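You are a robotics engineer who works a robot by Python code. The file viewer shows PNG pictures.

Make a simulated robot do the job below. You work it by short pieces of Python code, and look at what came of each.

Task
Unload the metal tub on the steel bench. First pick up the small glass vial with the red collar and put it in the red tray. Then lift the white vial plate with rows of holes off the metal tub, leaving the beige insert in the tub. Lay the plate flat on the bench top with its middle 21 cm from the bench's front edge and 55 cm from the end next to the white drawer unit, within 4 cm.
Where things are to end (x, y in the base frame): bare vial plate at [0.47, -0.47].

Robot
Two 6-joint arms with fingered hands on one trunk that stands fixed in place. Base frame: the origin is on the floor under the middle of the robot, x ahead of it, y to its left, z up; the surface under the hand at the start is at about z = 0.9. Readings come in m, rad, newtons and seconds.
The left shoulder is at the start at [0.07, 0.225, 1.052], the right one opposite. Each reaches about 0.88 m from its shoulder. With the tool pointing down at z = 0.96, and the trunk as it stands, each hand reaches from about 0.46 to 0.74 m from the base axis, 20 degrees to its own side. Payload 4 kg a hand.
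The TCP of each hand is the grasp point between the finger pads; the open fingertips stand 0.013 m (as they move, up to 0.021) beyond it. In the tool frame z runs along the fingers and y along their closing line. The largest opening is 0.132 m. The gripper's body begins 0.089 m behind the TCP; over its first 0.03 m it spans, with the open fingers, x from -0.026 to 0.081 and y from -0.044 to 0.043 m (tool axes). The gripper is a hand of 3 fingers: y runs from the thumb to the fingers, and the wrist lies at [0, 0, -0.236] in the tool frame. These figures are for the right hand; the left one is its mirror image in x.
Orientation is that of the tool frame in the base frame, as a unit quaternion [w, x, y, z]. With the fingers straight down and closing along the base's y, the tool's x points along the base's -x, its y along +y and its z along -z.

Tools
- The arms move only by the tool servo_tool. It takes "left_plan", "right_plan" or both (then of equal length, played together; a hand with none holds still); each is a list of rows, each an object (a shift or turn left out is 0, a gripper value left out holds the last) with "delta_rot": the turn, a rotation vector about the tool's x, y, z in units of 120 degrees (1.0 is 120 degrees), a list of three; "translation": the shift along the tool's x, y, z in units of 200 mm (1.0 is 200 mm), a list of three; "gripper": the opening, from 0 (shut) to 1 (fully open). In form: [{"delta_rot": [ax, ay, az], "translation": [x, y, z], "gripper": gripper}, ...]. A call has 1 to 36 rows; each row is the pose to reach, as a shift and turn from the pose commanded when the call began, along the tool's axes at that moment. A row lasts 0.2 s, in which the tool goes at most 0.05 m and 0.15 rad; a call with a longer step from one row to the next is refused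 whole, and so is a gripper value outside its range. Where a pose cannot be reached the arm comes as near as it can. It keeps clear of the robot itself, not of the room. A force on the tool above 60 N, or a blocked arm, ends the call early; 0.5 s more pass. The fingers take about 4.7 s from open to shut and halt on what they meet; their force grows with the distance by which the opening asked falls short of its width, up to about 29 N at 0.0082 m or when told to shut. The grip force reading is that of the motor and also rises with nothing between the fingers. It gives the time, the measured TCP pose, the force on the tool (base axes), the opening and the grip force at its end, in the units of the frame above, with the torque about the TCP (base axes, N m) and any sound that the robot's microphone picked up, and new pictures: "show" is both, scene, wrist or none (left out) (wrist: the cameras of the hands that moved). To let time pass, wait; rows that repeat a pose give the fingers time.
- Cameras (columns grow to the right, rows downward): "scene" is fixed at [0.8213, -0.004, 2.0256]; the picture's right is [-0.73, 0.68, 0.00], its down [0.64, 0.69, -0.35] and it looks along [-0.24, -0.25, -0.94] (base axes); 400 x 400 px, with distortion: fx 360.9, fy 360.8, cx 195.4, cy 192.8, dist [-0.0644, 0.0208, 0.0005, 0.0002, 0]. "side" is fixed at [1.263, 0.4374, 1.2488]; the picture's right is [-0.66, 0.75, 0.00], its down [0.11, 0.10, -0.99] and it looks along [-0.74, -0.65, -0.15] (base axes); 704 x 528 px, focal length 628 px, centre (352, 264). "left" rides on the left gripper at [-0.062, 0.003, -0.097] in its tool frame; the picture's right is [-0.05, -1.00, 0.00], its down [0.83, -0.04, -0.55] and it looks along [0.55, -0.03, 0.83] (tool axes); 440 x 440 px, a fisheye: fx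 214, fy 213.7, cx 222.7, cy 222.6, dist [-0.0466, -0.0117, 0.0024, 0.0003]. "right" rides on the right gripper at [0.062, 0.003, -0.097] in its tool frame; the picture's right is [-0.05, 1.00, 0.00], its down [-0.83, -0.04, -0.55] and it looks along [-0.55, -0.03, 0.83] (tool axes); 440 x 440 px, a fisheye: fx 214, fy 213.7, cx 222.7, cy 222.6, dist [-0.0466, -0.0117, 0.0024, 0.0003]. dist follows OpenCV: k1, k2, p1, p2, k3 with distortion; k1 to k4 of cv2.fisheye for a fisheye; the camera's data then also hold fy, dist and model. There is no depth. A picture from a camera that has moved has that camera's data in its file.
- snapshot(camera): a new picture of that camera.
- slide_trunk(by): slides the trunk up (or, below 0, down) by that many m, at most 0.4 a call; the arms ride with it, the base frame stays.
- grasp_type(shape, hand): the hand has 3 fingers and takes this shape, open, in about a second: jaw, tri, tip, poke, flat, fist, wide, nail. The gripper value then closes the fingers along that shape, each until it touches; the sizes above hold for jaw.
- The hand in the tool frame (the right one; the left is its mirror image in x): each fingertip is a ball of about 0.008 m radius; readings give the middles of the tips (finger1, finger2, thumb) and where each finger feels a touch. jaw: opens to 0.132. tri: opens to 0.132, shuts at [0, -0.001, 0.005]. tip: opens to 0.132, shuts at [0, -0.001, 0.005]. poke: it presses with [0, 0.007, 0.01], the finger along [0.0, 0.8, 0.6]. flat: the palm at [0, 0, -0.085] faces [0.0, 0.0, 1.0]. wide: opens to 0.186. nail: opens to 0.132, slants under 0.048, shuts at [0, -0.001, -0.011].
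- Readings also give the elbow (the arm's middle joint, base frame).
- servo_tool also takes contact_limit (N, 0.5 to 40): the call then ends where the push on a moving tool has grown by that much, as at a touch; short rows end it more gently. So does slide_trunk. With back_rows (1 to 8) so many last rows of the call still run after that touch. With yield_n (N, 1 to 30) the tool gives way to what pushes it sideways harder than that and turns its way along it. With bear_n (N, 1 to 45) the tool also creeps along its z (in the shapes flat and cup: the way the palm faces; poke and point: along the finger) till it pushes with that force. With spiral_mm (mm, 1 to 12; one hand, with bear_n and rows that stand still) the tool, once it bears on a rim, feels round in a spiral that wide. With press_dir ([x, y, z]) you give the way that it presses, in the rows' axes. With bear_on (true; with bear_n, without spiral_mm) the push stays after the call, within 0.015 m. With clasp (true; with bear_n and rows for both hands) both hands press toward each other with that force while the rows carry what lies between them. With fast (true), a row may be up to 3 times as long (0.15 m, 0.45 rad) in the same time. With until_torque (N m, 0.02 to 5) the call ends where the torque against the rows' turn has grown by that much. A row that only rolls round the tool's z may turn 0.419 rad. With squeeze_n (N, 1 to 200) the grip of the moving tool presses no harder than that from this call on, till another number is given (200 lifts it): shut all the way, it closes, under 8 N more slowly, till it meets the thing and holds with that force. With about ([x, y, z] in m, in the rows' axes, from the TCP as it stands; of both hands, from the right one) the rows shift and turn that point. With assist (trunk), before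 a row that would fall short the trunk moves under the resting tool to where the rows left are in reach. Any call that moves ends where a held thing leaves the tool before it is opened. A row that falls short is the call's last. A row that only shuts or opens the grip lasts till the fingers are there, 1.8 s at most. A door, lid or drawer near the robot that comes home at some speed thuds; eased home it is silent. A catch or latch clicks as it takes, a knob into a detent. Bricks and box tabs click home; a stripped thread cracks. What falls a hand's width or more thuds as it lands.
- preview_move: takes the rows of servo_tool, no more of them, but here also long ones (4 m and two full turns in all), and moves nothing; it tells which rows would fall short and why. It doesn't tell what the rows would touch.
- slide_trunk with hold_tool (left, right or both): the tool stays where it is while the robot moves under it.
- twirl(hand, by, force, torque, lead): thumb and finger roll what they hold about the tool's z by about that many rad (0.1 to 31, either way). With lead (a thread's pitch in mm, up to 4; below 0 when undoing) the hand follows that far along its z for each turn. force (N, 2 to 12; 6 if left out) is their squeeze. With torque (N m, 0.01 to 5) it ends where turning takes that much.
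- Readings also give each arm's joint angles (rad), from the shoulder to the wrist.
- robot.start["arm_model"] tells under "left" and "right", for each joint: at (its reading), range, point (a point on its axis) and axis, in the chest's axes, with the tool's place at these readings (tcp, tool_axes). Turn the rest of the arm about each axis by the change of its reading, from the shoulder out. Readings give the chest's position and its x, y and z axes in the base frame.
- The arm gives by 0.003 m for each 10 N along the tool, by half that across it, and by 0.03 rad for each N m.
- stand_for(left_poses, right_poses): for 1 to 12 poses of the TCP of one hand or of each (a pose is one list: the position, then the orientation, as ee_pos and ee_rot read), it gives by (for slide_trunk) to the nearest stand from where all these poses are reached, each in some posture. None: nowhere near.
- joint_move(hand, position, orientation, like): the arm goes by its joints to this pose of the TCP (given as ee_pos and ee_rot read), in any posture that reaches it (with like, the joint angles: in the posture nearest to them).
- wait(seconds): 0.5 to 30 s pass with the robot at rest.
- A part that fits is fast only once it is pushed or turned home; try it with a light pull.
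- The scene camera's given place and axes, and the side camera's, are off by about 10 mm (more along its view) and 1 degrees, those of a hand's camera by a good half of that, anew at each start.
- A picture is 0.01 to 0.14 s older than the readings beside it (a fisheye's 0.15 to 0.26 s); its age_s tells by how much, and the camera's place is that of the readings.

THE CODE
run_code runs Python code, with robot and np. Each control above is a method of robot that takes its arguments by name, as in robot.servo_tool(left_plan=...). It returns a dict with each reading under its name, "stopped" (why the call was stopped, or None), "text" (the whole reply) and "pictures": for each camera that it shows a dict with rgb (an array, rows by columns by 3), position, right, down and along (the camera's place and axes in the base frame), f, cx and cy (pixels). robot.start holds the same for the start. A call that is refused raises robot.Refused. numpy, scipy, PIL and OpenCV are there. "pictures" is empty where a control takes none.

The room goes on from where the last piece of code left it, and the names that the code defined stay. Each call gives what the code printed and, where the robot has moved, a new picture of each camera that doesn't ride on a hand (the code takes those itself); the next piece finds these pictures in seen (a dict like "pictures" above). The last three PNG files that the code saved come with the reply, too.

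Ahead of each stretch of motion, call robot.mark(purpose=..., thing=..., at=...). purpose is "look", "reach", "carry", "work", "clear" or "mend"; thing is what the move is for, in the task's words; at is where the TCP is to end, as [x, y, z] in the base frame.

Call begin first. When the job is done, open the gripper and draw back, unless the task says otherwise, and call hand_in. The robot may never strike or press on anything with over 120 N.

Request:
begin()

```text
The code runs in /workdir/runs/start0.
time: 0.0
left_ee_pos: [0.5478, 0.2253, 1.1259]
left_ee_rot: [-0.001, 0.0, 1.0, 0.0]
left_force: [0.3, 0.3, 0.1]
left_ft_torque: [0.02, -0.02, 0.0]
left_width: 0.132
left_grip_force: 0.0
left_shape: jaw
left_fingertips: [[-0.0116, 0.0741, 0.0051], [0.012, 0.0743, 0.0051], [-0.0002, -0.0743, 0.0042]]
left_joint angles: [2.808, 0.0, 0.0, 1.258, 0.0, -1.532, 1.571]
left_elbow: [0.2046, 0.2246, 1.3481]
right_ee_pos: [0.4349, -0.4572, 1.2175]
right_ee_rot: [-0.022, -0.002, 1.0, -0.001]
right_force: [1.3, -0.7, 0.1]
right_ft_torque: [-0.01, 0.01, 0.0]
right_width: 0.1318
right_grip_force: 0.1
right_shape: jaw
right_fingertips: [[0.0127, 0.0742, 0.0057], [-0.0116, 0.0738, 0.0053], [0.0, -0.075, 0.0038]]
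right_joint angles: [3.0, 0.469, 0.0, 1.035, -0.503, -1.932, -1.824]
right_elbow: [0.1386, -0.3688, 1.3329]
trunk travel left (down, up): [-0.585, 0.255]
chest position: [0.0195, -0.0006, 1.0506]
chest axes: [[0.9998, -0.0002, -0.019], [0.0002, 1.0, 0.0], [0.019, 0.0, 0.9998]]
at 0 s; pictures: scene, side
```

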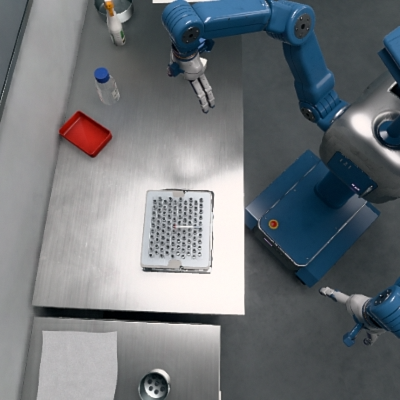

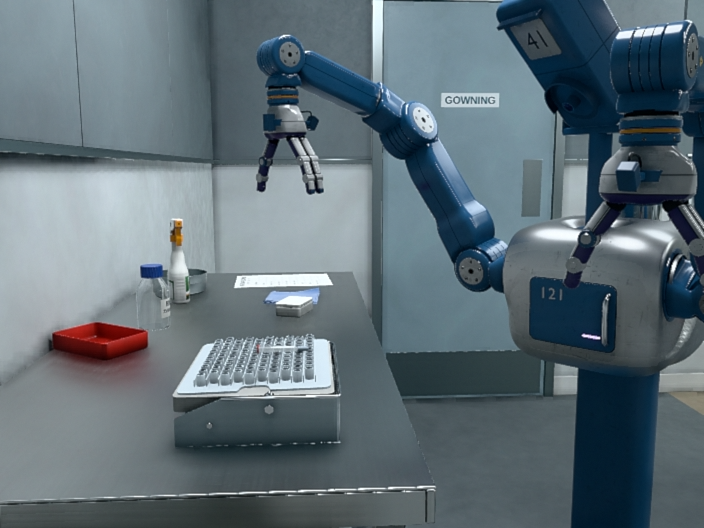

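```python
import numpy as np, cv2
from PIL import Image
print(robot.start.keys())
print(robot.start['text'])
for k,v in robot.start['pictures'].items():
    print(k, {a:b for a,b in v.items() if a!='rgb'}, v['rgb'].shape)
def save(rgb,name,box=None,s=3):
    im=Image.fromarray(np.asarray(rgb).astype(np.uint8))
    if box: im=im.crop(box)
    im=im.resize((int(im.width*s),int(im.height*s)),Image.BICUBIC)
    im.save(name)
P=robot.start['pictures']
save(P['scene']['rgb'],'scene.png',None,3)
save(P['side']['rgb'],'side.png',(130,250,450,490),4)
r=robot.snapshot(camera='right')
print(r['text'])
save(r['pictures']['right']['rgb'],'right.png',None,2.5)
print(robot.start['arm_model'])
```

```text
dict_keys(['stopped', 'text', 'time', 'left_ee_pos', 'left_ee_rot', 'left_force', 'left_ft_torque', 'left_width', 'left_grip_force', 'left_shape', 'left_fingertips', 'left_joint angles', 'left_elbow', 'right_ee_pos', 'right_ee_rot', 'right_force', 'right_ft_torque', 'right_width', 'right_grip_force', 'right_shape', 'right_fingertips', 'right_joint angles', 'right_elbow', 'trunk travel left (down, up)', 'chest position', 'chest axes', 'pictures', 'arm_model'])
time: 0.0
left_ee_pos: [0.5478, 0.2253, 1.1259]
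left_ee_rot: [-0.001, 0.0, 1.0, 0.0]
left_force: [0.3, 0.3, 0.1]
left_ft_torque: [0.02, -0.02, 0.0]
left_width: 0.132
left_grip_force: 0.0
left_shape: jaw
left_fingertips: [[-0.0116, 0.0741, 0.0051], [0.012, 0.0743, 0.0051], [-0.0002, -0.0743, 0.0042]]
left_joint angles: [2.808, 0.0, 0.0, 1.258, 0.0, -1.532, 1.571]
left_elbow: [0.2046, 0.2246, 1.3481]
right_ee_pos: [0.4349, -0.4572, 1.2175]
right_ee_rot: [-0.022, -0.002, 1.0, -0.001]
right_force: [1.3, -0.7, 0.1]
right_ft_torque: [-0.01, 0.01, 0.0]
right_width: 0.1318
right_grip_force: 0.1
right_shape: jaw
right_fingertips: [[0.0127, 0.0742, 0.0057], [-0.0116, 0.0738, 0.0053], [0.0, -0.075, 0.0038]]
right_joint angles: [3.0, 0.469, 0.0, 1.035, -0.503, -1.932, -1.824]
right_elbow: [0.1386, -0.3688, 1.3329]
trunk travel left (down, up): [-0.585, 0.255]
chest position: [0.0195, -0.0006, 1.0506]
chest axes: [[0.9998, -0.0002, -0.019], [0.0002, 1.0, 0.0], [0.019, 0.0, 0.9998]]
scene {'position': array([ 0.8213, -0.004 ,  2.0256]), 'right': array([-0.7309,  0.6824,  0.    ]), 'down': array([ 0.6402,  0.6857, -0.3463]), 'along': array([-0.2363, -0.2531, -0.9381]), 'f': 360.9, 'cx': 195.4, 'cy': 192.8, 'fy': 360.8, 'dist': array([-0.0644,  0.0208,  0.0005,  0.0002,  0.    ]), 'model': 'radial', 'age_s': 0.026} (400, 400, 3)
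right {'position': array([ 0.3773, -0.4531,  1.3173]), 'right': array([ 0.0471,  0.9989, -0.0049]), 'down': array([ 0.855 , -0.0378,  0.5173]), 'along': array([ 0.5165, -0.0286, -0.8558]), 'f': 214.0, 'cx': 222.7, 'cy': 222.6, 'fy': 213.7, 'dist': array([-0.0466, -0.0117,  0.0024,  0.0003]), 'model': 'fisheye', 'age_s': 0.245} (440, 440, 3)
left {'position': array([0.6112, 0.2283, 1.2205]), 'right': array([ 5.190e-02, -9.987e-01, -1.000e-04]), 'down': array([-0.8295, -0.0432,  0.5568]), 'along': array([-0.556 , -0.0288, -0.8306]), 'f': 214.0, 'cx': 222.7, 'cy': 222.6, 'fy': 213.7, 'dist': array([-0.0466, -0.0117,  0.0024,  0.0003]), 'model': 'fisheye', 'age_s': 0.194} (440, 440, 3)
side {'position': array([1.263 , 0.4374, 1.2488]), 'right': array([-0.6605,  0.7509,  0.    ]), 'down': array([ 0.1147,  0.1009, -0.9883]), 'along': array([-0.742 , -0.6527, -0.1527]), 'f': 628.4, 'cx': 352.0, 'cy': 264.0, 'age_s': 0.051} (528, 704, 3)
taken
{'left': {'at': [2.80823, 0.0, 0.0, 1.25768, 0.0, -1.53292, 1.5708], 'range': [[-1.15192, 2.96706], [-0.40143, 2.56563], [0.0, 0.0], [0.03491, 2.51327], [-2.86234, 2.86234], [-2.00713, 2.00713], [-3.00197, 3.00197]], 'point': [[0.0499, 0.155, 0.0014], [0.0499, 0.225, 0.0014], [0.0799, 0.225, 0.0934], [0.1782, 0.225, 0.2988], [0.2798, 0.225, 0.3287], [0.4957, 0.225, 0.3284], [0.4977, 0.225, 0.2735]], 'axis': [[0.0, -1.0, 0.0], [-0.951, 0.0, 0.3092], [0.0, 0.0, 0.0], [0.0, 1.0, -0.0001], [-1.0, 0.0, 0.0013], [0.0, -1.0, 0.0], [-0.0366, 0.0, 0.9993]], 'slides': [False, False, False, False, False, False, False], 'tcp': [0.5044, 0.225, 0.0922], 'tool_axes': [[-0.9993, 0.0, -0.0366], [0.0, 1.0, 0.0], [0.0366, 0.0, -0.9993]]}, 'right': {'at': [3.00092, 0.4688, 0.0, 1.0355, -0.50335, -1.93278, -1.82439], 'range': [[-1.15192, 2.96706], [-0.40143, 2.56563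], [0.0, 0.0], [0.03491, 2.51327], [-2.86234, 2.86234], [-2.00713, 2.00713], [-3.00197, 3.00197]], 'point': [[0.0499, -0.155, 0.0014], [0.0499, -0.225, 0.0014], [0.0604, -0.2687, 0.0871], [0.1147, -0.3707, 0.2834], [0.1946, -0.4058, 0.3433], [0.3908, -0.4556, 0.4183], [0.3904, -0.4557, 0.3633]], 'axis': [[0.0, -1.0, 0.0], [0.9926, 0.0, -0.1214], [0.0, 0.0, 0.0], [0.0549, 0.8921, 0.4485], [0.909, -0.2305, 0.3473], [-0.2474, -0.9689, 0.0044], [-0.0082, -0.0025, -1.0]], 'slides': [False, False, False, False, False, False, False], 'tcp': [0.3889, -0.4562, 0.182], 'tool_axes': [[-1.0, -0.0035, 0.0082], [-0.0035, 1.0, -0.0025], [-0.0082, -0.0025, -1.0]]}}
at 0 s; pictures: scene.png, side.png, right.png
```

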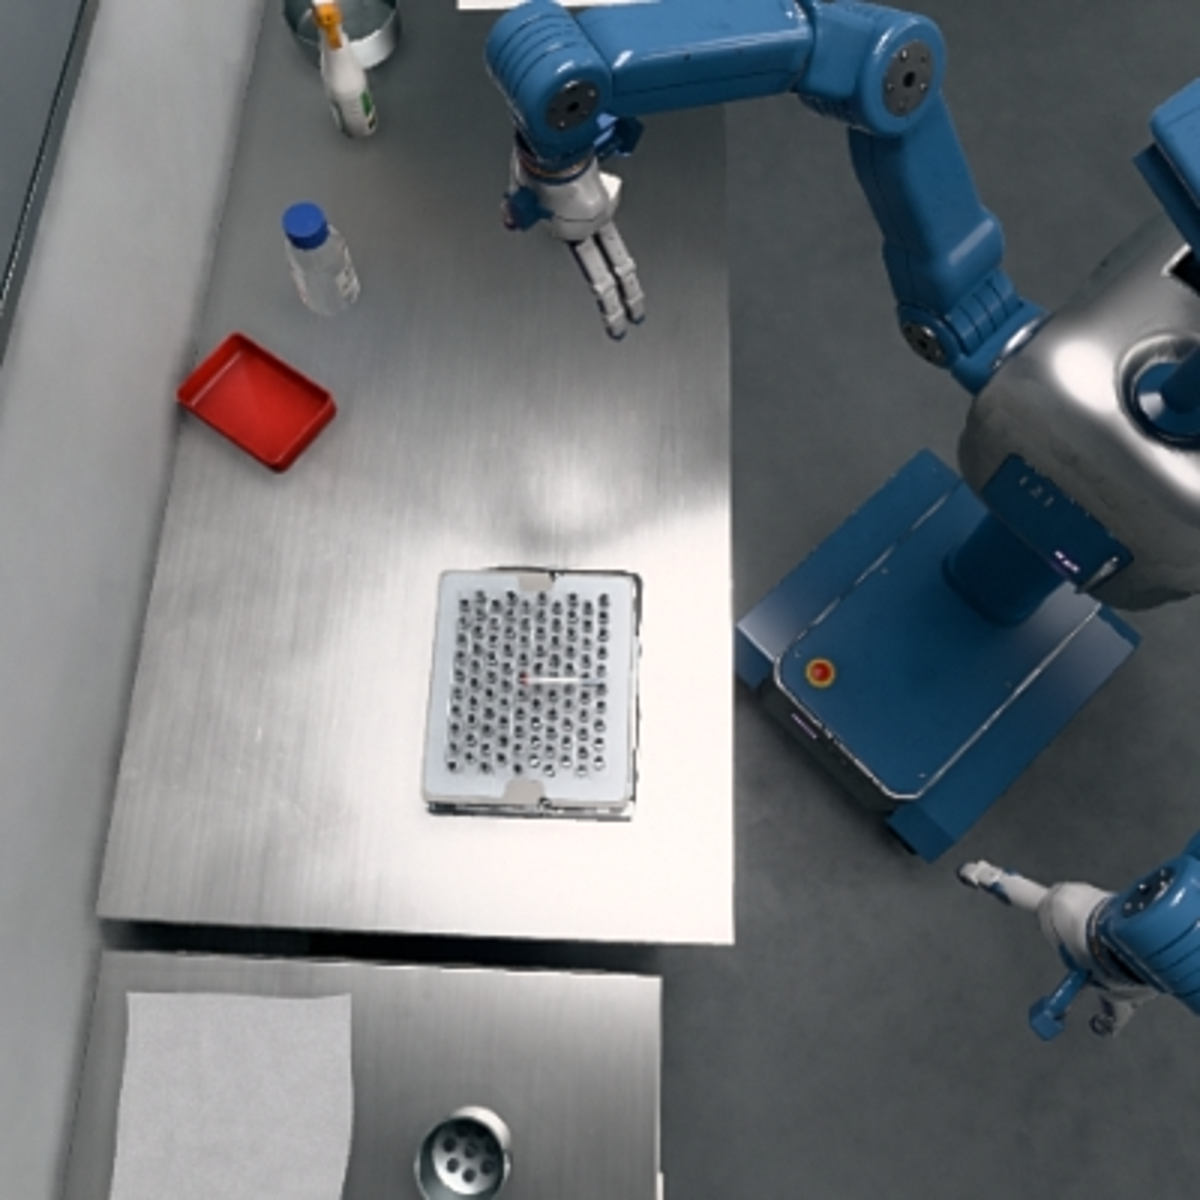

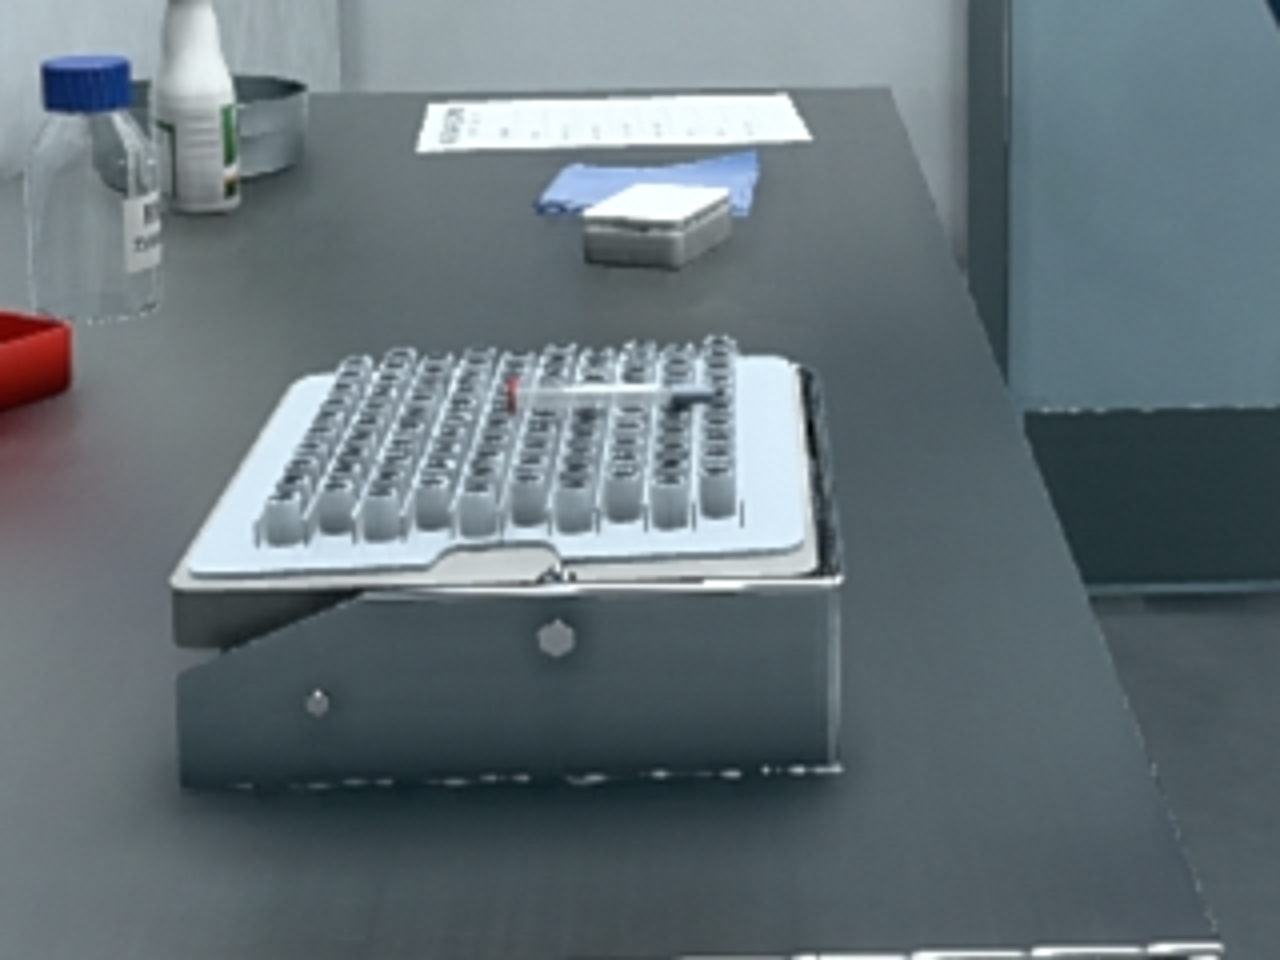

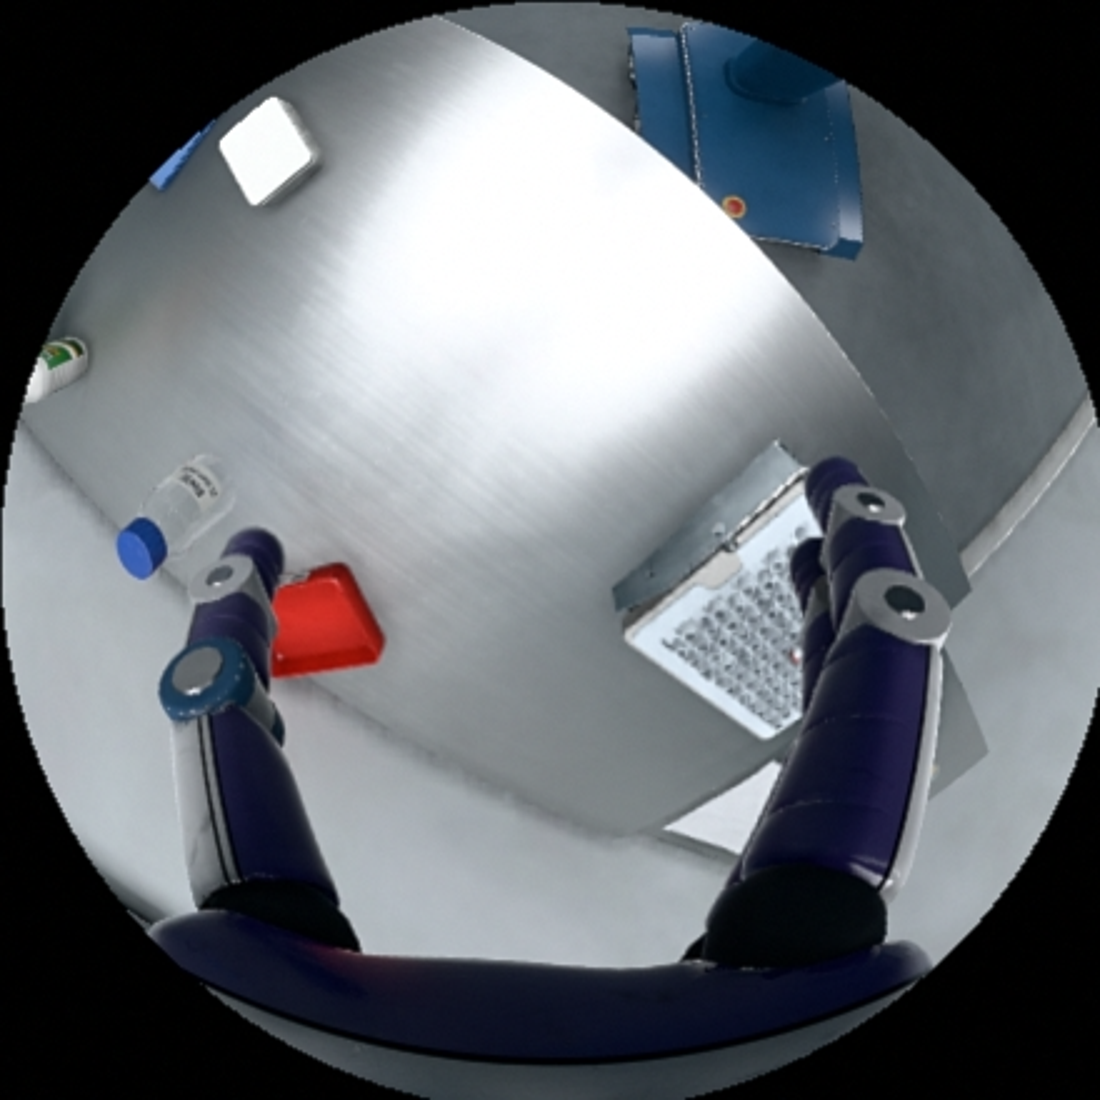

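```python
from scipy.spatial.transform import Rotation as Rot
from scipy.optimize import least_squares
def camR(c): 
    R=np.stack([c['right'],c['down'],c['along']],1).astype(float)
    u,s,vt=np.linalg.svd(R); return u@vt
def K(c): return np.array([[c['f'],0,c['cx']],[0,c.get('fy',c['f']),c['cy']],[0,0,1.]])
def ray(c,uv):
    p=np.array(uv,float).reshape(1,1,2)
    m=c.get('model')
    if m=='fisheye': n=cv2.fisheye.undistortPoints(p,K(c),np.array(c['dist'],float))[0,0]
    elif m=='radial': n=cv2.undistortPoints(p,K(c),np.array(c['dist'],float))[0,0]
    else: n=np.array([(uv[0]-c['cx'])/c['f'],(uv[1]-c['cy'])/c['f']])
    d=camR(c)@np.array([n[0],n[1],1.]); return np.array(c['position'],float),d/np.linalg.norm(d)
def proj(c,X):
    X=np.atleast_2d(np.array(X,float)); q=(X-c['position'])@camR(c)
    m=c.get('model')
    if m=='fisheye':
        r=np.hypot(q[:,0],q[:,1]); th=np.arctan2(r,q[:,2]); k=c['dist']
        td=th*(1+k[0]*th**2+k[1]*th**4+k[2]*th**6+k[3]*th**8)
        s=td/np.maximum(r,1e-9)
        return np.stack([c['f']*q[:,0]*s+c['cx'],c['fy']*q[:,1]*s+c['cy']],1)
    d=np.array(c['dist'],float) if m=='radial' else np.zeros(5)
    return cv2.projectPoints(q.reshape(-1,1,3),np.zeros(3),np.zeros(3),K(c),d)[0].reshape(-1,2)
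def onz(c,uv,z):
    o,d=ray(c,uv); return o+d*(z-o[2])/d[2]
def tri(*obs):
    A=np.zeros((3,3));b=np.zeros(3);rs=[]
    for c,uv in obs:
        o,d=ray(c,uv);M=np.eye(3)-np.outer(d,d);A+=M;b+=M@o;rs.append((o,d))
    X=np.linalg.solve(A,b)
    return X,[round(float(np.linalg.norm(np.cross(X-o,d))),4) for o,d in rs]
np.set_printoptions(precision=4,suppress=True)
def avg(cam,n=8):
    ims=[robot.snapshot(camera=cam)['pictures'][cam] for _ in range(n)]
    c=dict(ims[0]); c['rgb']=np.mean([i['rgb'].astype(float) for i in ims],0); return c
SC=avg('scene');SD=avg('side');R0=avg('right');L0=avg('left')
print(np.abs(SC['rgb']-P['scene']['rgb']).mean())
save(SC['rgb'],'scene.png',(130,180,230,280),11)
save(SD['rgb'],'side.png',(165,320,355,455),7)
save(L0['rgb'],'left.png',None,2.5)
```

```text
0.6452609375
at 0 s; pictures: scene.png, side.png, left.png
```

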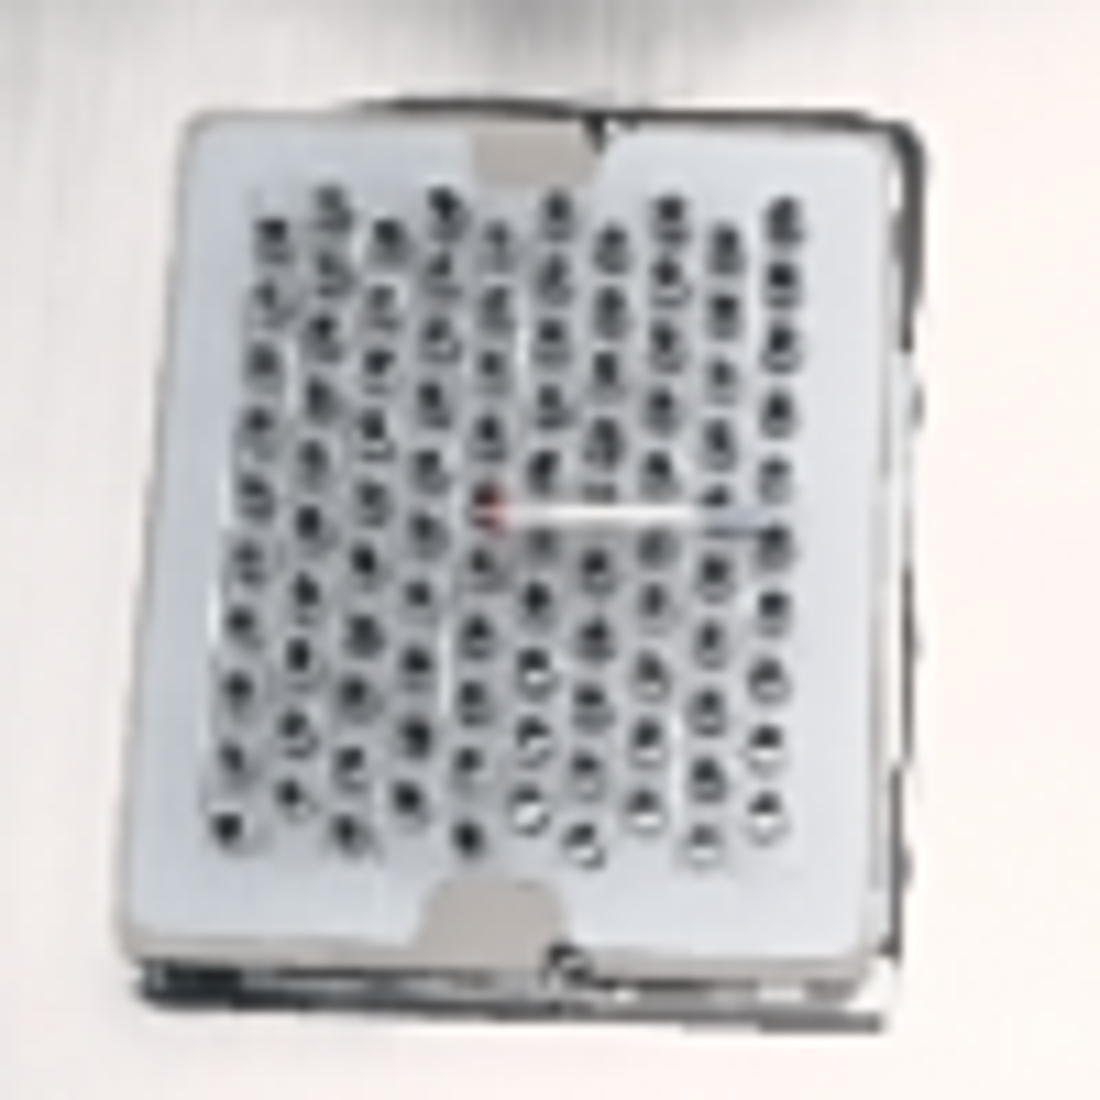

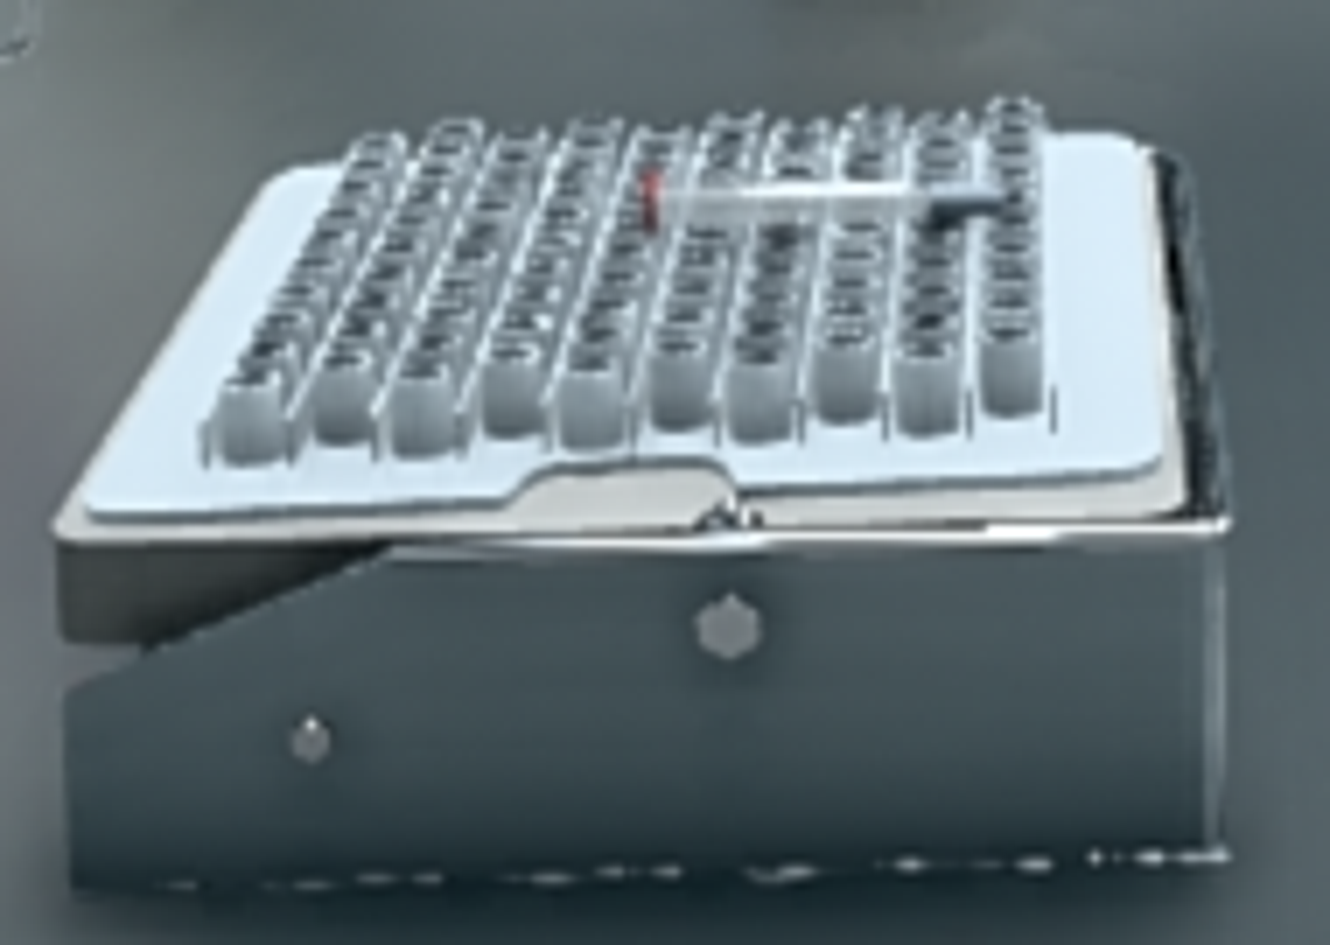

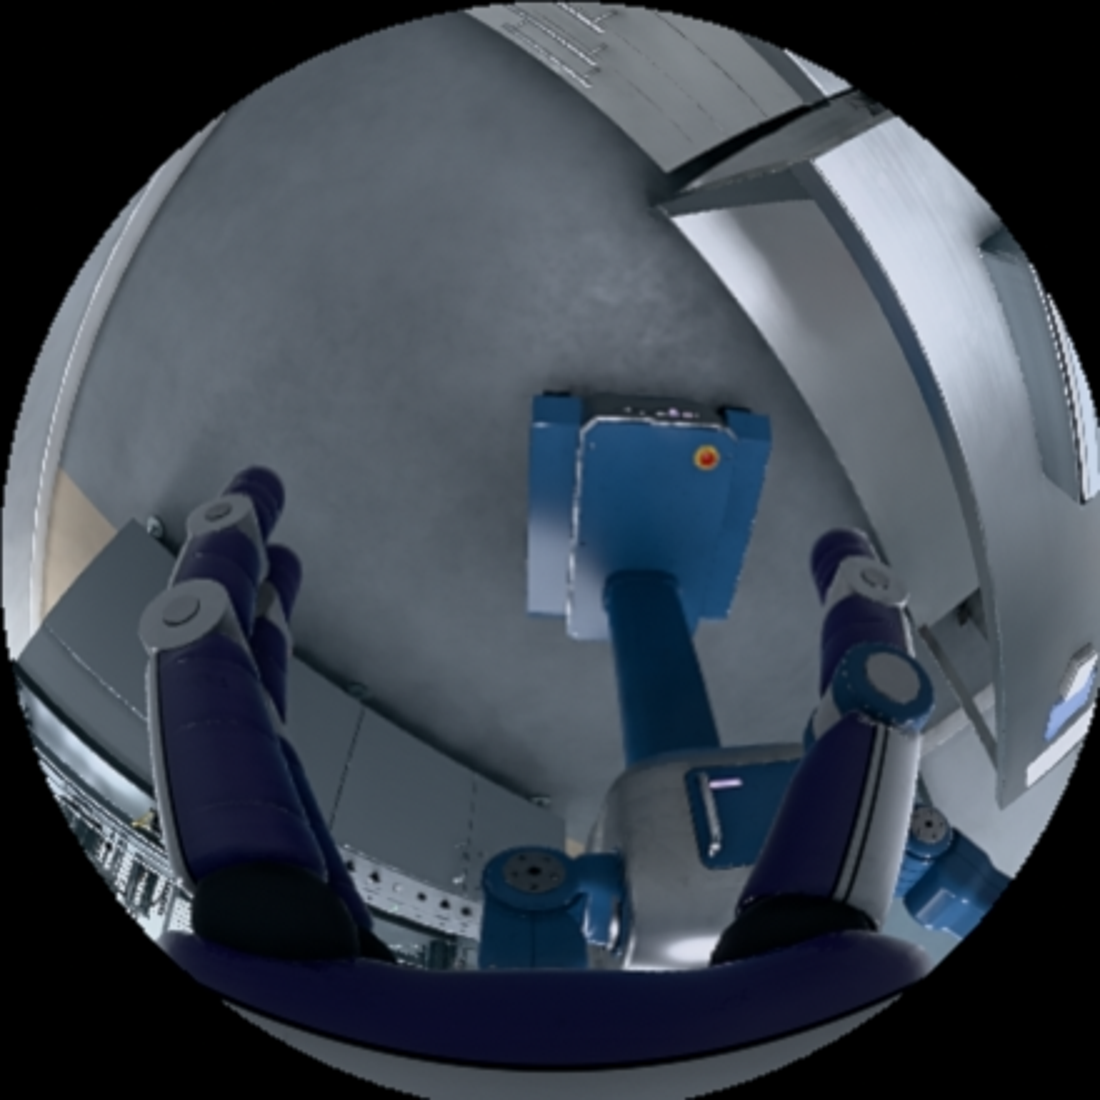

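```python
sc=lambda x,y:(SC,(130+x/11-.5,180+y/11-.5))
sd=lambda x,y:(SD,(165+x/7-.5,320+y/7-.5))
rr=lambda x,y:(R0,(x/2.5-.5,y/2.5-.5))
pts={
'collar':[sc(490,512),sd(651,200),rr(796,657)],
'tip':[sc(770,520),sd(1000,198)],
'pl_near_left':[sc(130,945),sd(75,515),rr(765,742)],
'pl_near_right':[sc(862,960),sd(1165,465)],
'pl_far_left':[sc(195,115),sd(275,168),rr(630,640)],
'pl_far_right':[sc(888,135),sd(1130,130)],
'bench corner':[(SC,(734/3-.5,943/3-.5)),(SD,(435,486))],
'tub bottom nr':[sc(885,1030),sd(1228,858)],
'tub bottom nl':[sc(140,1005),sd(72,893)],
'cap':[(SC,(304/3-.5,219/3-.5)),(SD,(130+86/4-.5,250+62/4-.5)),rr(137,552)],
}
for k,v in pts.items():
    print(k,tri(*v), tri(*v[:2])[0] if len(v)>2 else '')
save(R0['rgb'],'right.png',(230,160,360,310),7)
save(SD['rgb'],'side.png',(30,240,230,380),6)
save(SC['rgb'],'scene.png',(40,50,140,170),8)
```

```text
collar (array([ 0.6838, -0.2538,  0.9885]), [0.0068, 0.0029, 0.005]) [ 0.6809 -0.2538  0.9857]
tip (array([ 0.6277, -0.2018,  0.9847]), [0.0056, 0.0056]) 
pl_near_left (array([ 0.8322, -0.2401,  0.9644]), [0.0106, 0.0031, 0.0089]) [ 0.8296 -0.237   0.962 ]
pl_near_right (array([ 0.6877, -0.0999,  0.9662]), [0.0041, 0.0041]) 
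pl_far_left (array([ 0.6676, -0.4049,  0.9652]), [0.0102, 0.0061, 0.0064]) [ 0.6632 -0.4072  0.9595]
pl_far_right (array([ 0.5221, -0.2648,  0.966 ]), [0.0057, 0.0057]) 
bench corner (array([0.6953, 0.0697, 0.8897]), [0.0042, 0.0042]) 
tub bottom nr (array([ 0.6862, -0.087 ,  0.892 ]), [0.003, 0.003]) 
tub bottom nl (array([ 0.8369, -0.236 ,  0.8917]), [0.0042, 0.0042]) 
cap (array([ 0.5194, -0.8053,  1.0375]), [0.009, 0.0058, 0.0053]) [ 0.5128 -0.8136  1.0311]
at 0 s; pictures: right.png, side.png, scene.png
```

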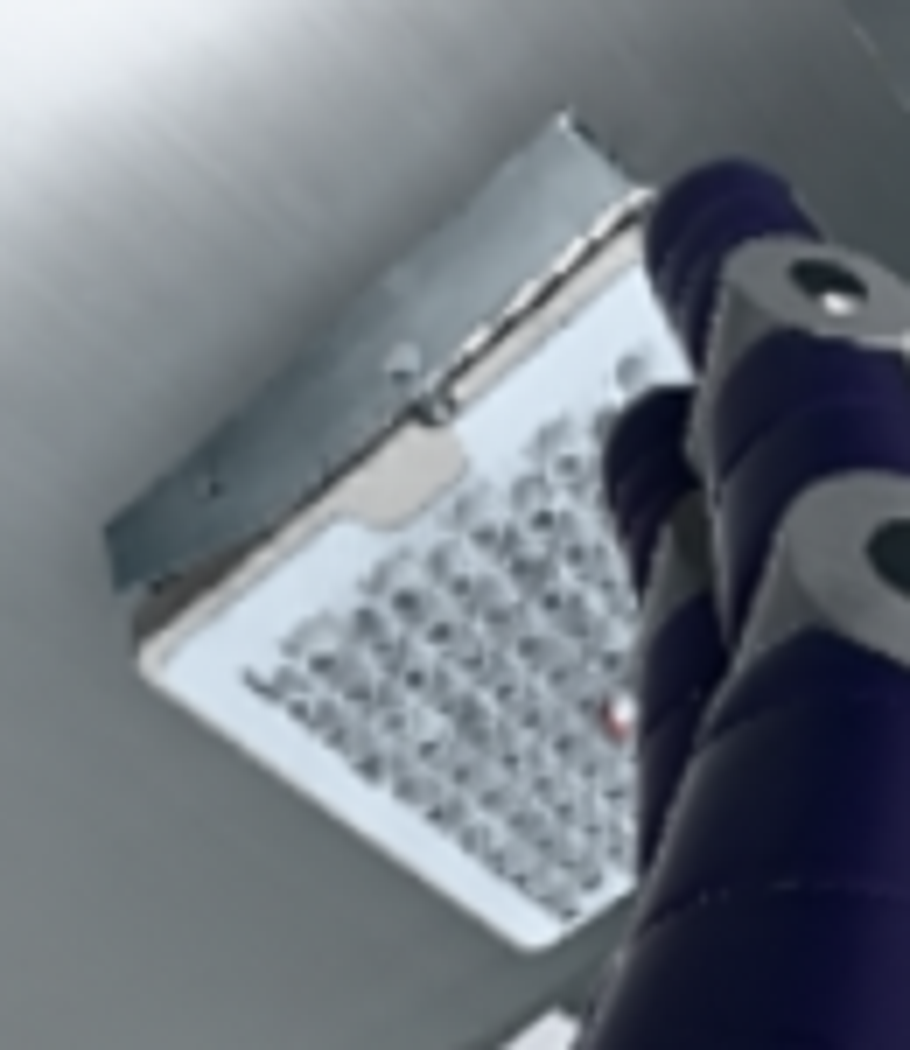

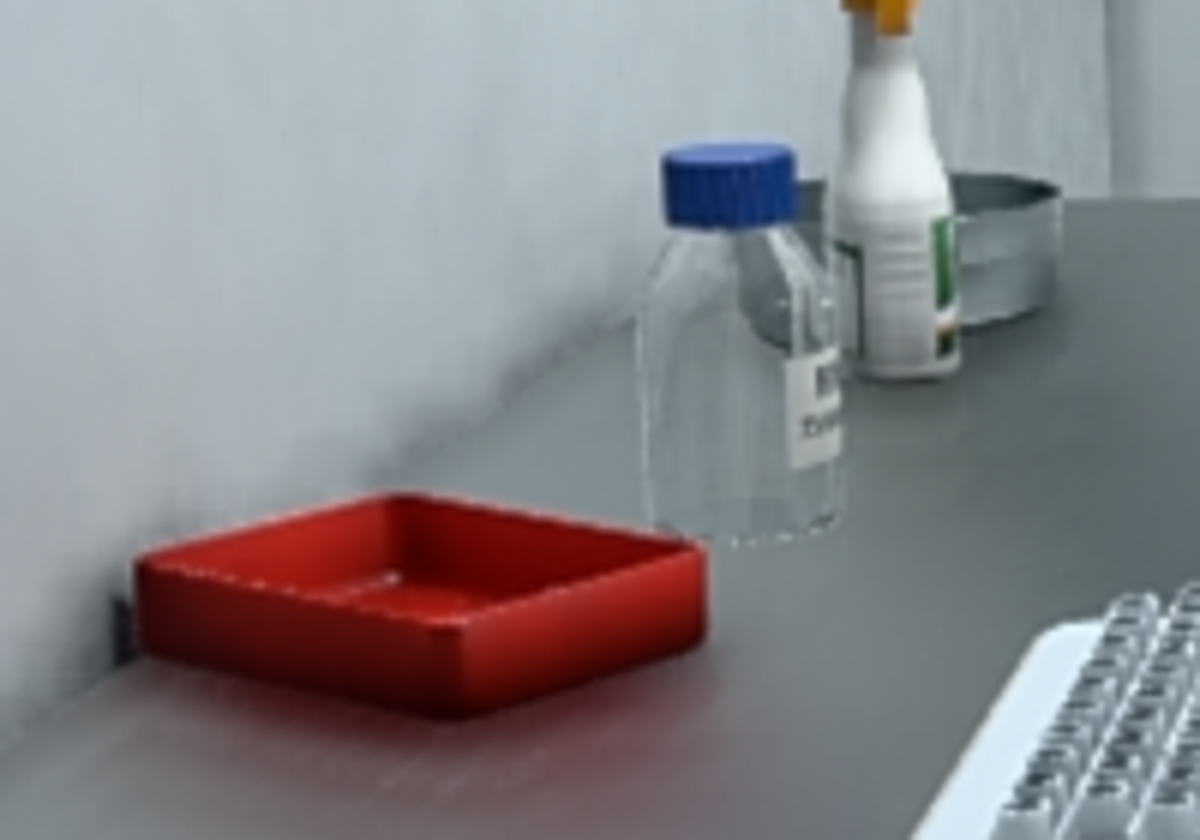

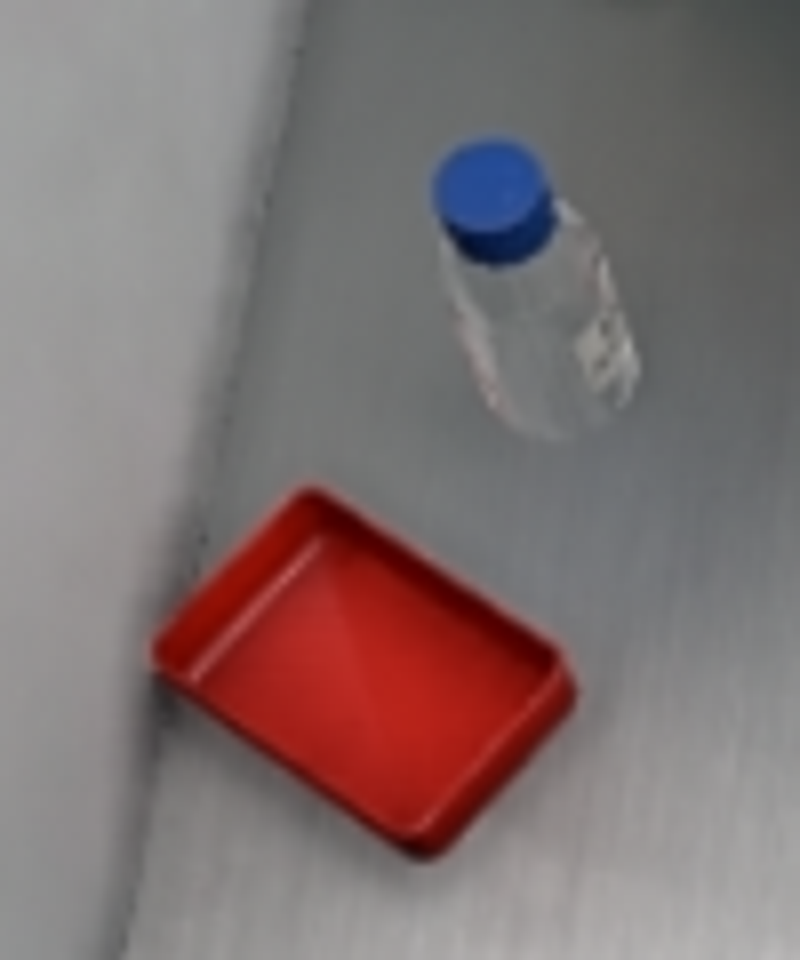

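```python
sc2=lambda x,y:(SC,(40+x/8-.5,50+y/8-.5))
sd2=lambda x,y:(SD,(30+x/6-.5,240+y/6-.5))
tr={'far':[sc2(310,483),sd2(400,492)],'left':[sc2(150,652),sd2(135,560)],'near':[sc2(410,838),sd2(450,628),rr(382,660)],'right':[sc2(565,660),sd2(708,545),rr(342,568)]}
for k,v in tr.items(): print(k,tri(*v),tri(*v[:2])[0])
save(SD['rgb'],'side.png',(240,90,340,210),9)
save(SD['rgb'],'side2.png',(550,140,704,300),7)
save(SC['rgb'],'scene.png',(155,40,235,125),12)
```

```text
far (array([ 0.64 , -0.826,  0.923]), [0.0066, 0.0066]) [ 0.64  -0.826  0.923]
left (array([ 0.7429, -0.8039,  0.9228]), [0.0058, 0.0058]) [ 0.7429 -0.8039  0.9228]
near (array([ 0.7173, -0.6474,  0.9295]), [0.0084, 0.0055, 0.0069]) [ 0.7133 -0.6513  0.9225]
right (array([ 0.614 , -0.668 ,  0.9276]), [0.0063, 0.0059, 0.0024]) [ 0.6117 -0.6726  0.9251]
at 0 s; pictures: side.png, side2.png, scene.png
```

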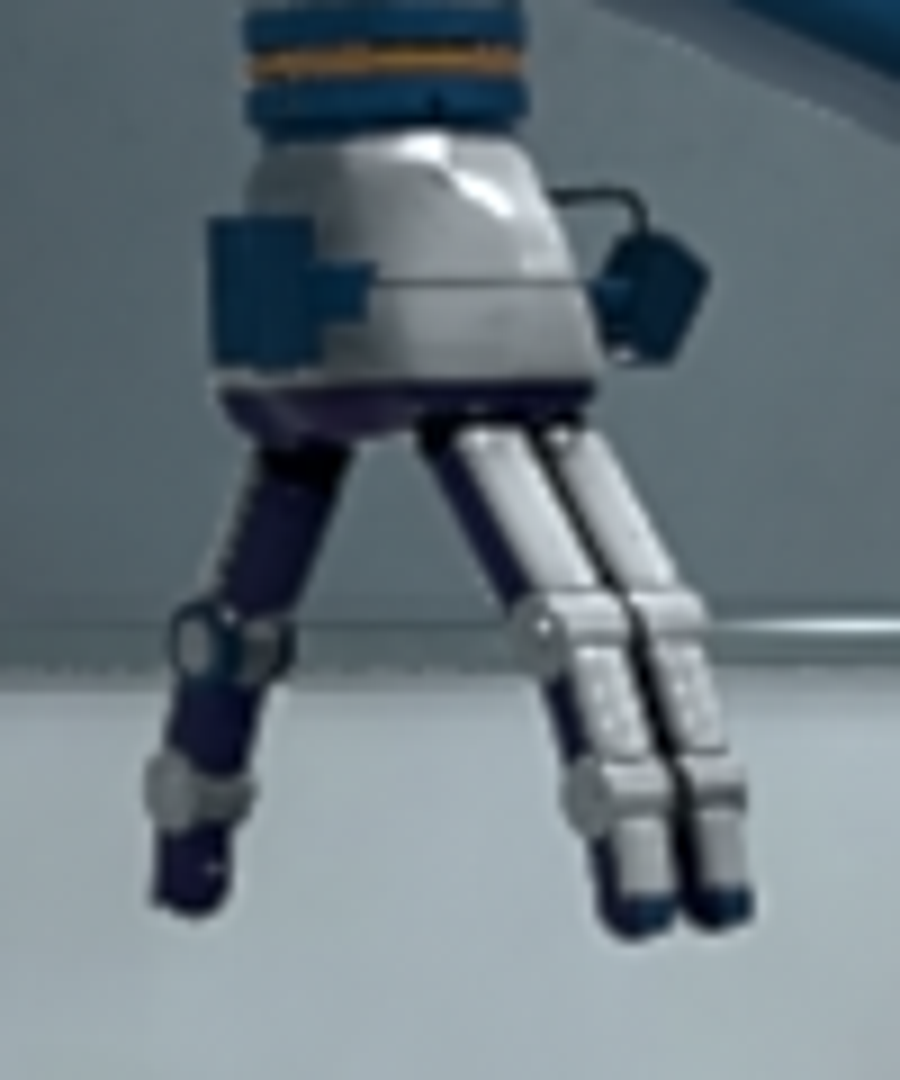

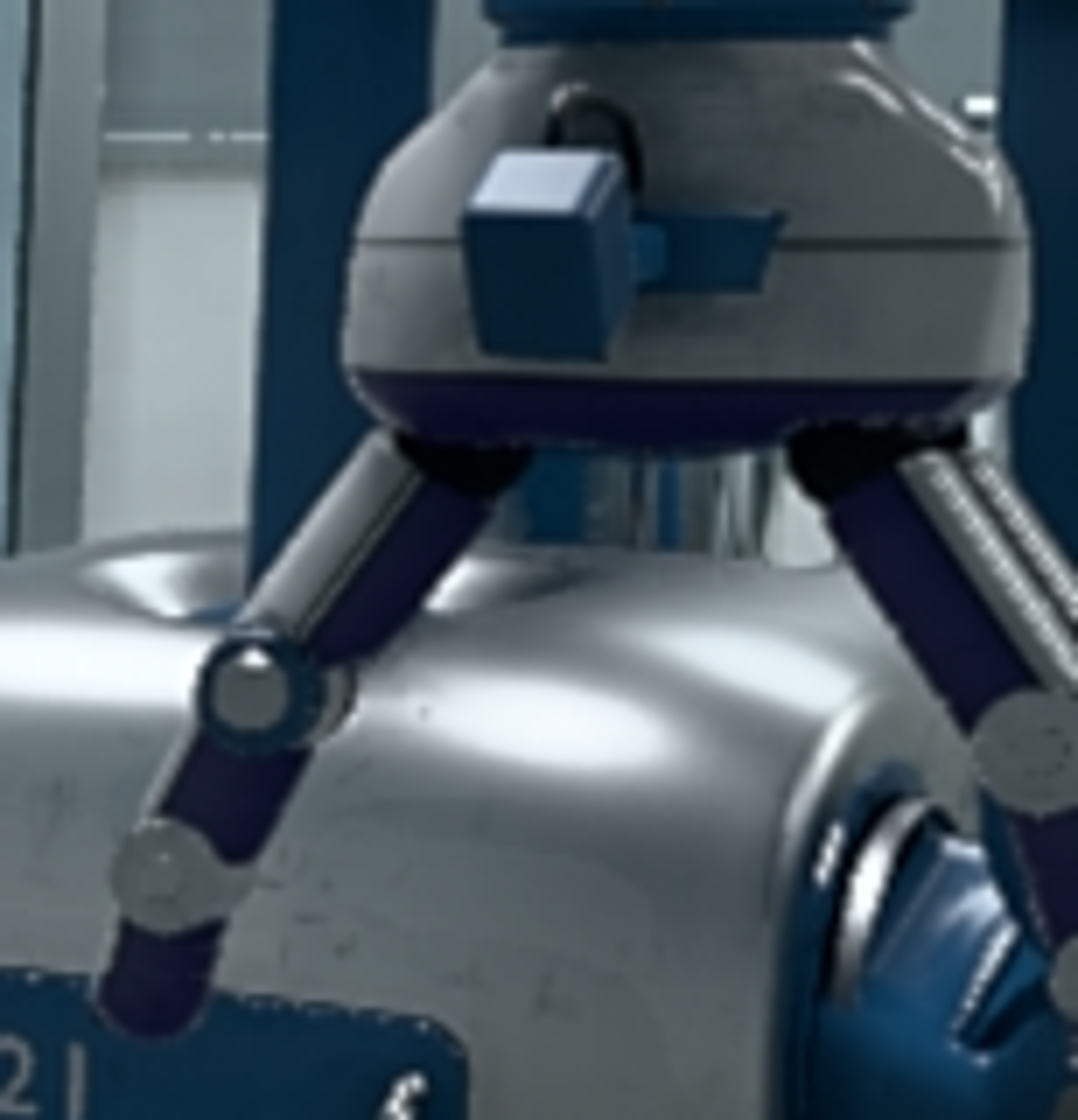

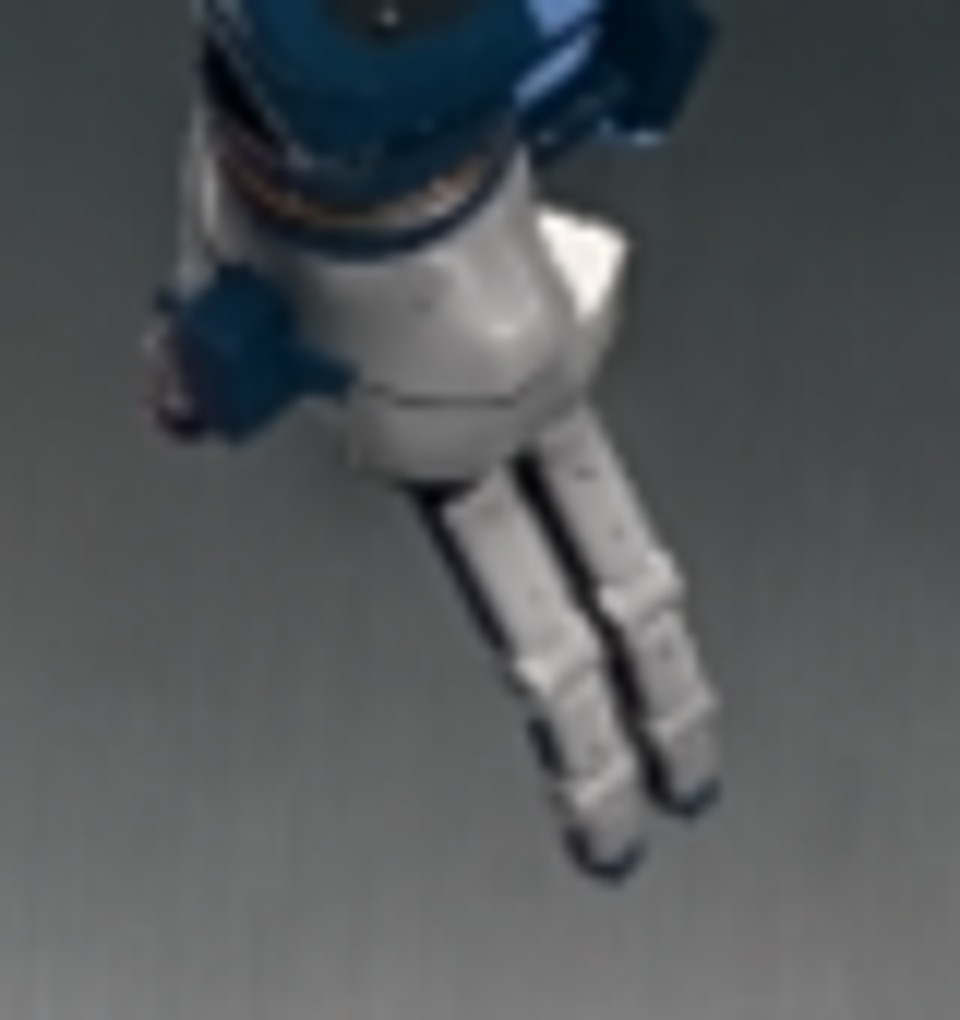

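```python
def Rq(q): return Rot.from_quat([q[1],q[2],q[3],q[0]]).as_matrix()
def qR(R):
    q=Rot.from_matrix(R).as_quat(); return [q[3],q[0],q[1],q[2]]
S0=robot.start
def tips(r,h='right'): return np.array(r[h+'_ee_pos'])+np.array(r[h+'_fingertips'])@Rq(r[h+'_ee_rot']).T
tR=tips(S0);tL=tips(S0,'left')
print(proj(SD,tR),proj(SD,tL),proj(SC,tR),proj(SC,tL),(proj(R0,tR)+.5)*2.5,sep='\n')
SC['name']='scene';SD['name']='side';R0['name']='right'
def adj(c,D):
    d=D[c['name']]; R=camR(c); R2=R@Rot.from_rotvec(d[:3]).as_matrix()
    o=dict(c); o['position']=np.array(c['position'])+R@d[3:]; o['right'],o['down'],o['along']=R2.T; return o
known=[(SD,(240+716/9-.5,90+897/9-.5),tR[0]),(SD,(240+636/9-.5,90+905/9-.5),tR[1]),(SD,(240+193/9-.5,90+882/9-.5),tR[2]),
 (SD,(550+153/7-.5,140+985/7-.5),tL[2]),
 (SC,(155+688/12-.5,40+780/12-.5),tR[0]),(SC,(155+607/12-.5,40+845/12-.5),tR[1]),(SC,(971/3-.5,874/3-.5),tL[2]),
 (R0,(230+722/7-.5,160+235/7-.5),tR[0]),(R0,(230+668/7-.5,160+448/7-.5),tR[1]),(R0,(254/2.5-.5,555/2.5-.5),tR[2])]
free=dict(pts);free.update({'tray_'+k:v for k,v in tr.items()})
free['estop']=[(SC,(820/3-.5,672/3-.5)),rr(734,207)]
free['bench corner']=free['bench corner']+[]
def bundle(known,free,verbose=True):
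    names=['scene','side','right'];keys=list(free)
    x0=np.concatenate([np.zeros(18)]+[tri(*free[k])[0] for k in keys])
    def res(x):
        D={n:x[6*i:6*i+6] for i,n in enumerate(names)};r=[]
        for n,s in zip(names,(1,1,.6)):
            r+=list(D[n][:3]/(0.012*s))+list(D[n][3:]/(np.array([.007,.007,.012])*s))
        cache={}
        def A(c):
            if id(c) not in cache: cache[id(c)]=adj(c,D)
            return cache[id(c)]
        for c,uv,X in known: r+=list((proj(A(c),X)[0]-uv)/(1.0 if c['name']=='right' else .5))
        for i,k in enumerate(keys):
            for c,uv in free[k]: r+=list((proj(A(c),x[18+3*i:21+3*i])[0]-uv)/.8)
        return np.array(r)
    s=least_squares(res,x0,loss='soft_l1',x_scale=0.01);x=s.x
    D={n:x[6*i:6*i+6] for i,n in enumerate(names)};X={k:x[18+3*i:21+3*i] for i,k in enumerate(keys)}
    if verbose:
        print(D,'rms',np.sqrt(np.mean(s.fun**2)))
        for k in keys: print(k,X[k],[np.round(proj(adj(c,D),X[k])[0]-uv,1).tolist() for c,uv in free[k]])
        print([np.round(proj(adj(c,D),Xk)[0]-uv,1).tolist() for c,uv,Xk in known])
    return D,X
D,X=bundle(known,free)
```

```text
[[319.451  186.8399]
 [310.0376 187.5184]
 [261.1048 184.6261]]
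[[711.1894 295.7423]
 [716.8103 292.247 ]
 [571.3239 276.5538]]
[[208.0052 104.5806]
 [201.2662 109.9697]
 [167.0432  73.6327]]
[[364.0547 342.5017]
 [370.2597 335.223 ]
 [320.2099 292.5958]]
[[860.41   478.3784]
 [839.9595 562.9871]
 [262.5984 553.2293]]
{'scene': array([-0.0075, -0.0036, -0.0006, -0.0066, -0.0047, -0.0065]), 'side': array([ 0.0004,  0.0014,  0.0013, -0.0015, -0.0043, -0.0008]), 'right': array([ 0.0015, -0.0037,  0.0008,  0.0061, -0.0001, -0.005 ])} rms 0.6707216602837411
collar [ 0.6879 -0.2522  0.9923] [[0.6, 0.0], [0.2, 0.1], [-0.6, 0.5]]
tip [ 0.636  -0.2015  0.9911] [[-0.4, -0.0], [0.2, -0.0]]
pl_near_left [ 0.8369 -0.2381  0.9689] [[-0.7, -0.4], [-0.1, 0.0], [1.1, -0.3]]
pl_near_right [ 0.6955 -0.0991  0.973 ] [[0.3, 0.0], [-0.1, 0.0]]
pl_far_left [ 0.6735 -0.4033  0.968 ] [[-0.7, 0.9], [0.7, -0.1], [-0.6, 0.1]]
pl_far_right [ 0.5309 -0.2641  0.9725] [[-0.3, -0.0], [0.2, -0.0]]
bench corner [0.7047 0.07   0.8977] [[-0.2, -0.0], [0.1, -0.0]]
tub bottom nr [ 0.694  -0.0853  0.8997] [[0.9, 0.0], [-0.3, 0.0]]
tub bottom nl [ 0.8438 -0.2342  0.8998] [[0.7, -0.0], [-0.2, -0.0]]
cap [ 0.5227 -0.8073  1.0394] [[0.1, 0.4], [-0.1, -0.2], [-0.1, -0.2]]
tray_far [ 0.6487 -0.8212  0.9318] [[-0.2, 0.0], [0.1, 0.0]]
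tray_left [ 0.7505 -0.7996  0.9317] [[0.2, -0.0], [-0.1, -0.0]]
tray_near [ 0.7216 -0.6474  0.9318] [[0.2, 0.1], [-0.4, -0.4], [0.2, -0.7]]
tray_right [ 0.6196 -0.6678  0.9324] [[0.6, 0.3], [0.5, 0.5], [-1.6, 3.2]]
estop [ 0.2166 -0.0944  0.2476] [[-0.5, 0.2], [0.3, -0.6]]
[[0.2, 0.3], [-0.3, 0.1], [-0.0, -0.3], [-0.0, -0.1], [-0.1, -0.4], [-0.0, -0.4], [-0.1, 0.3], [-0.1, -1.4], [0.3, 1.5], [0.7, -0.1]]
at 0 s; pictures: none, as the robot has not moved
```

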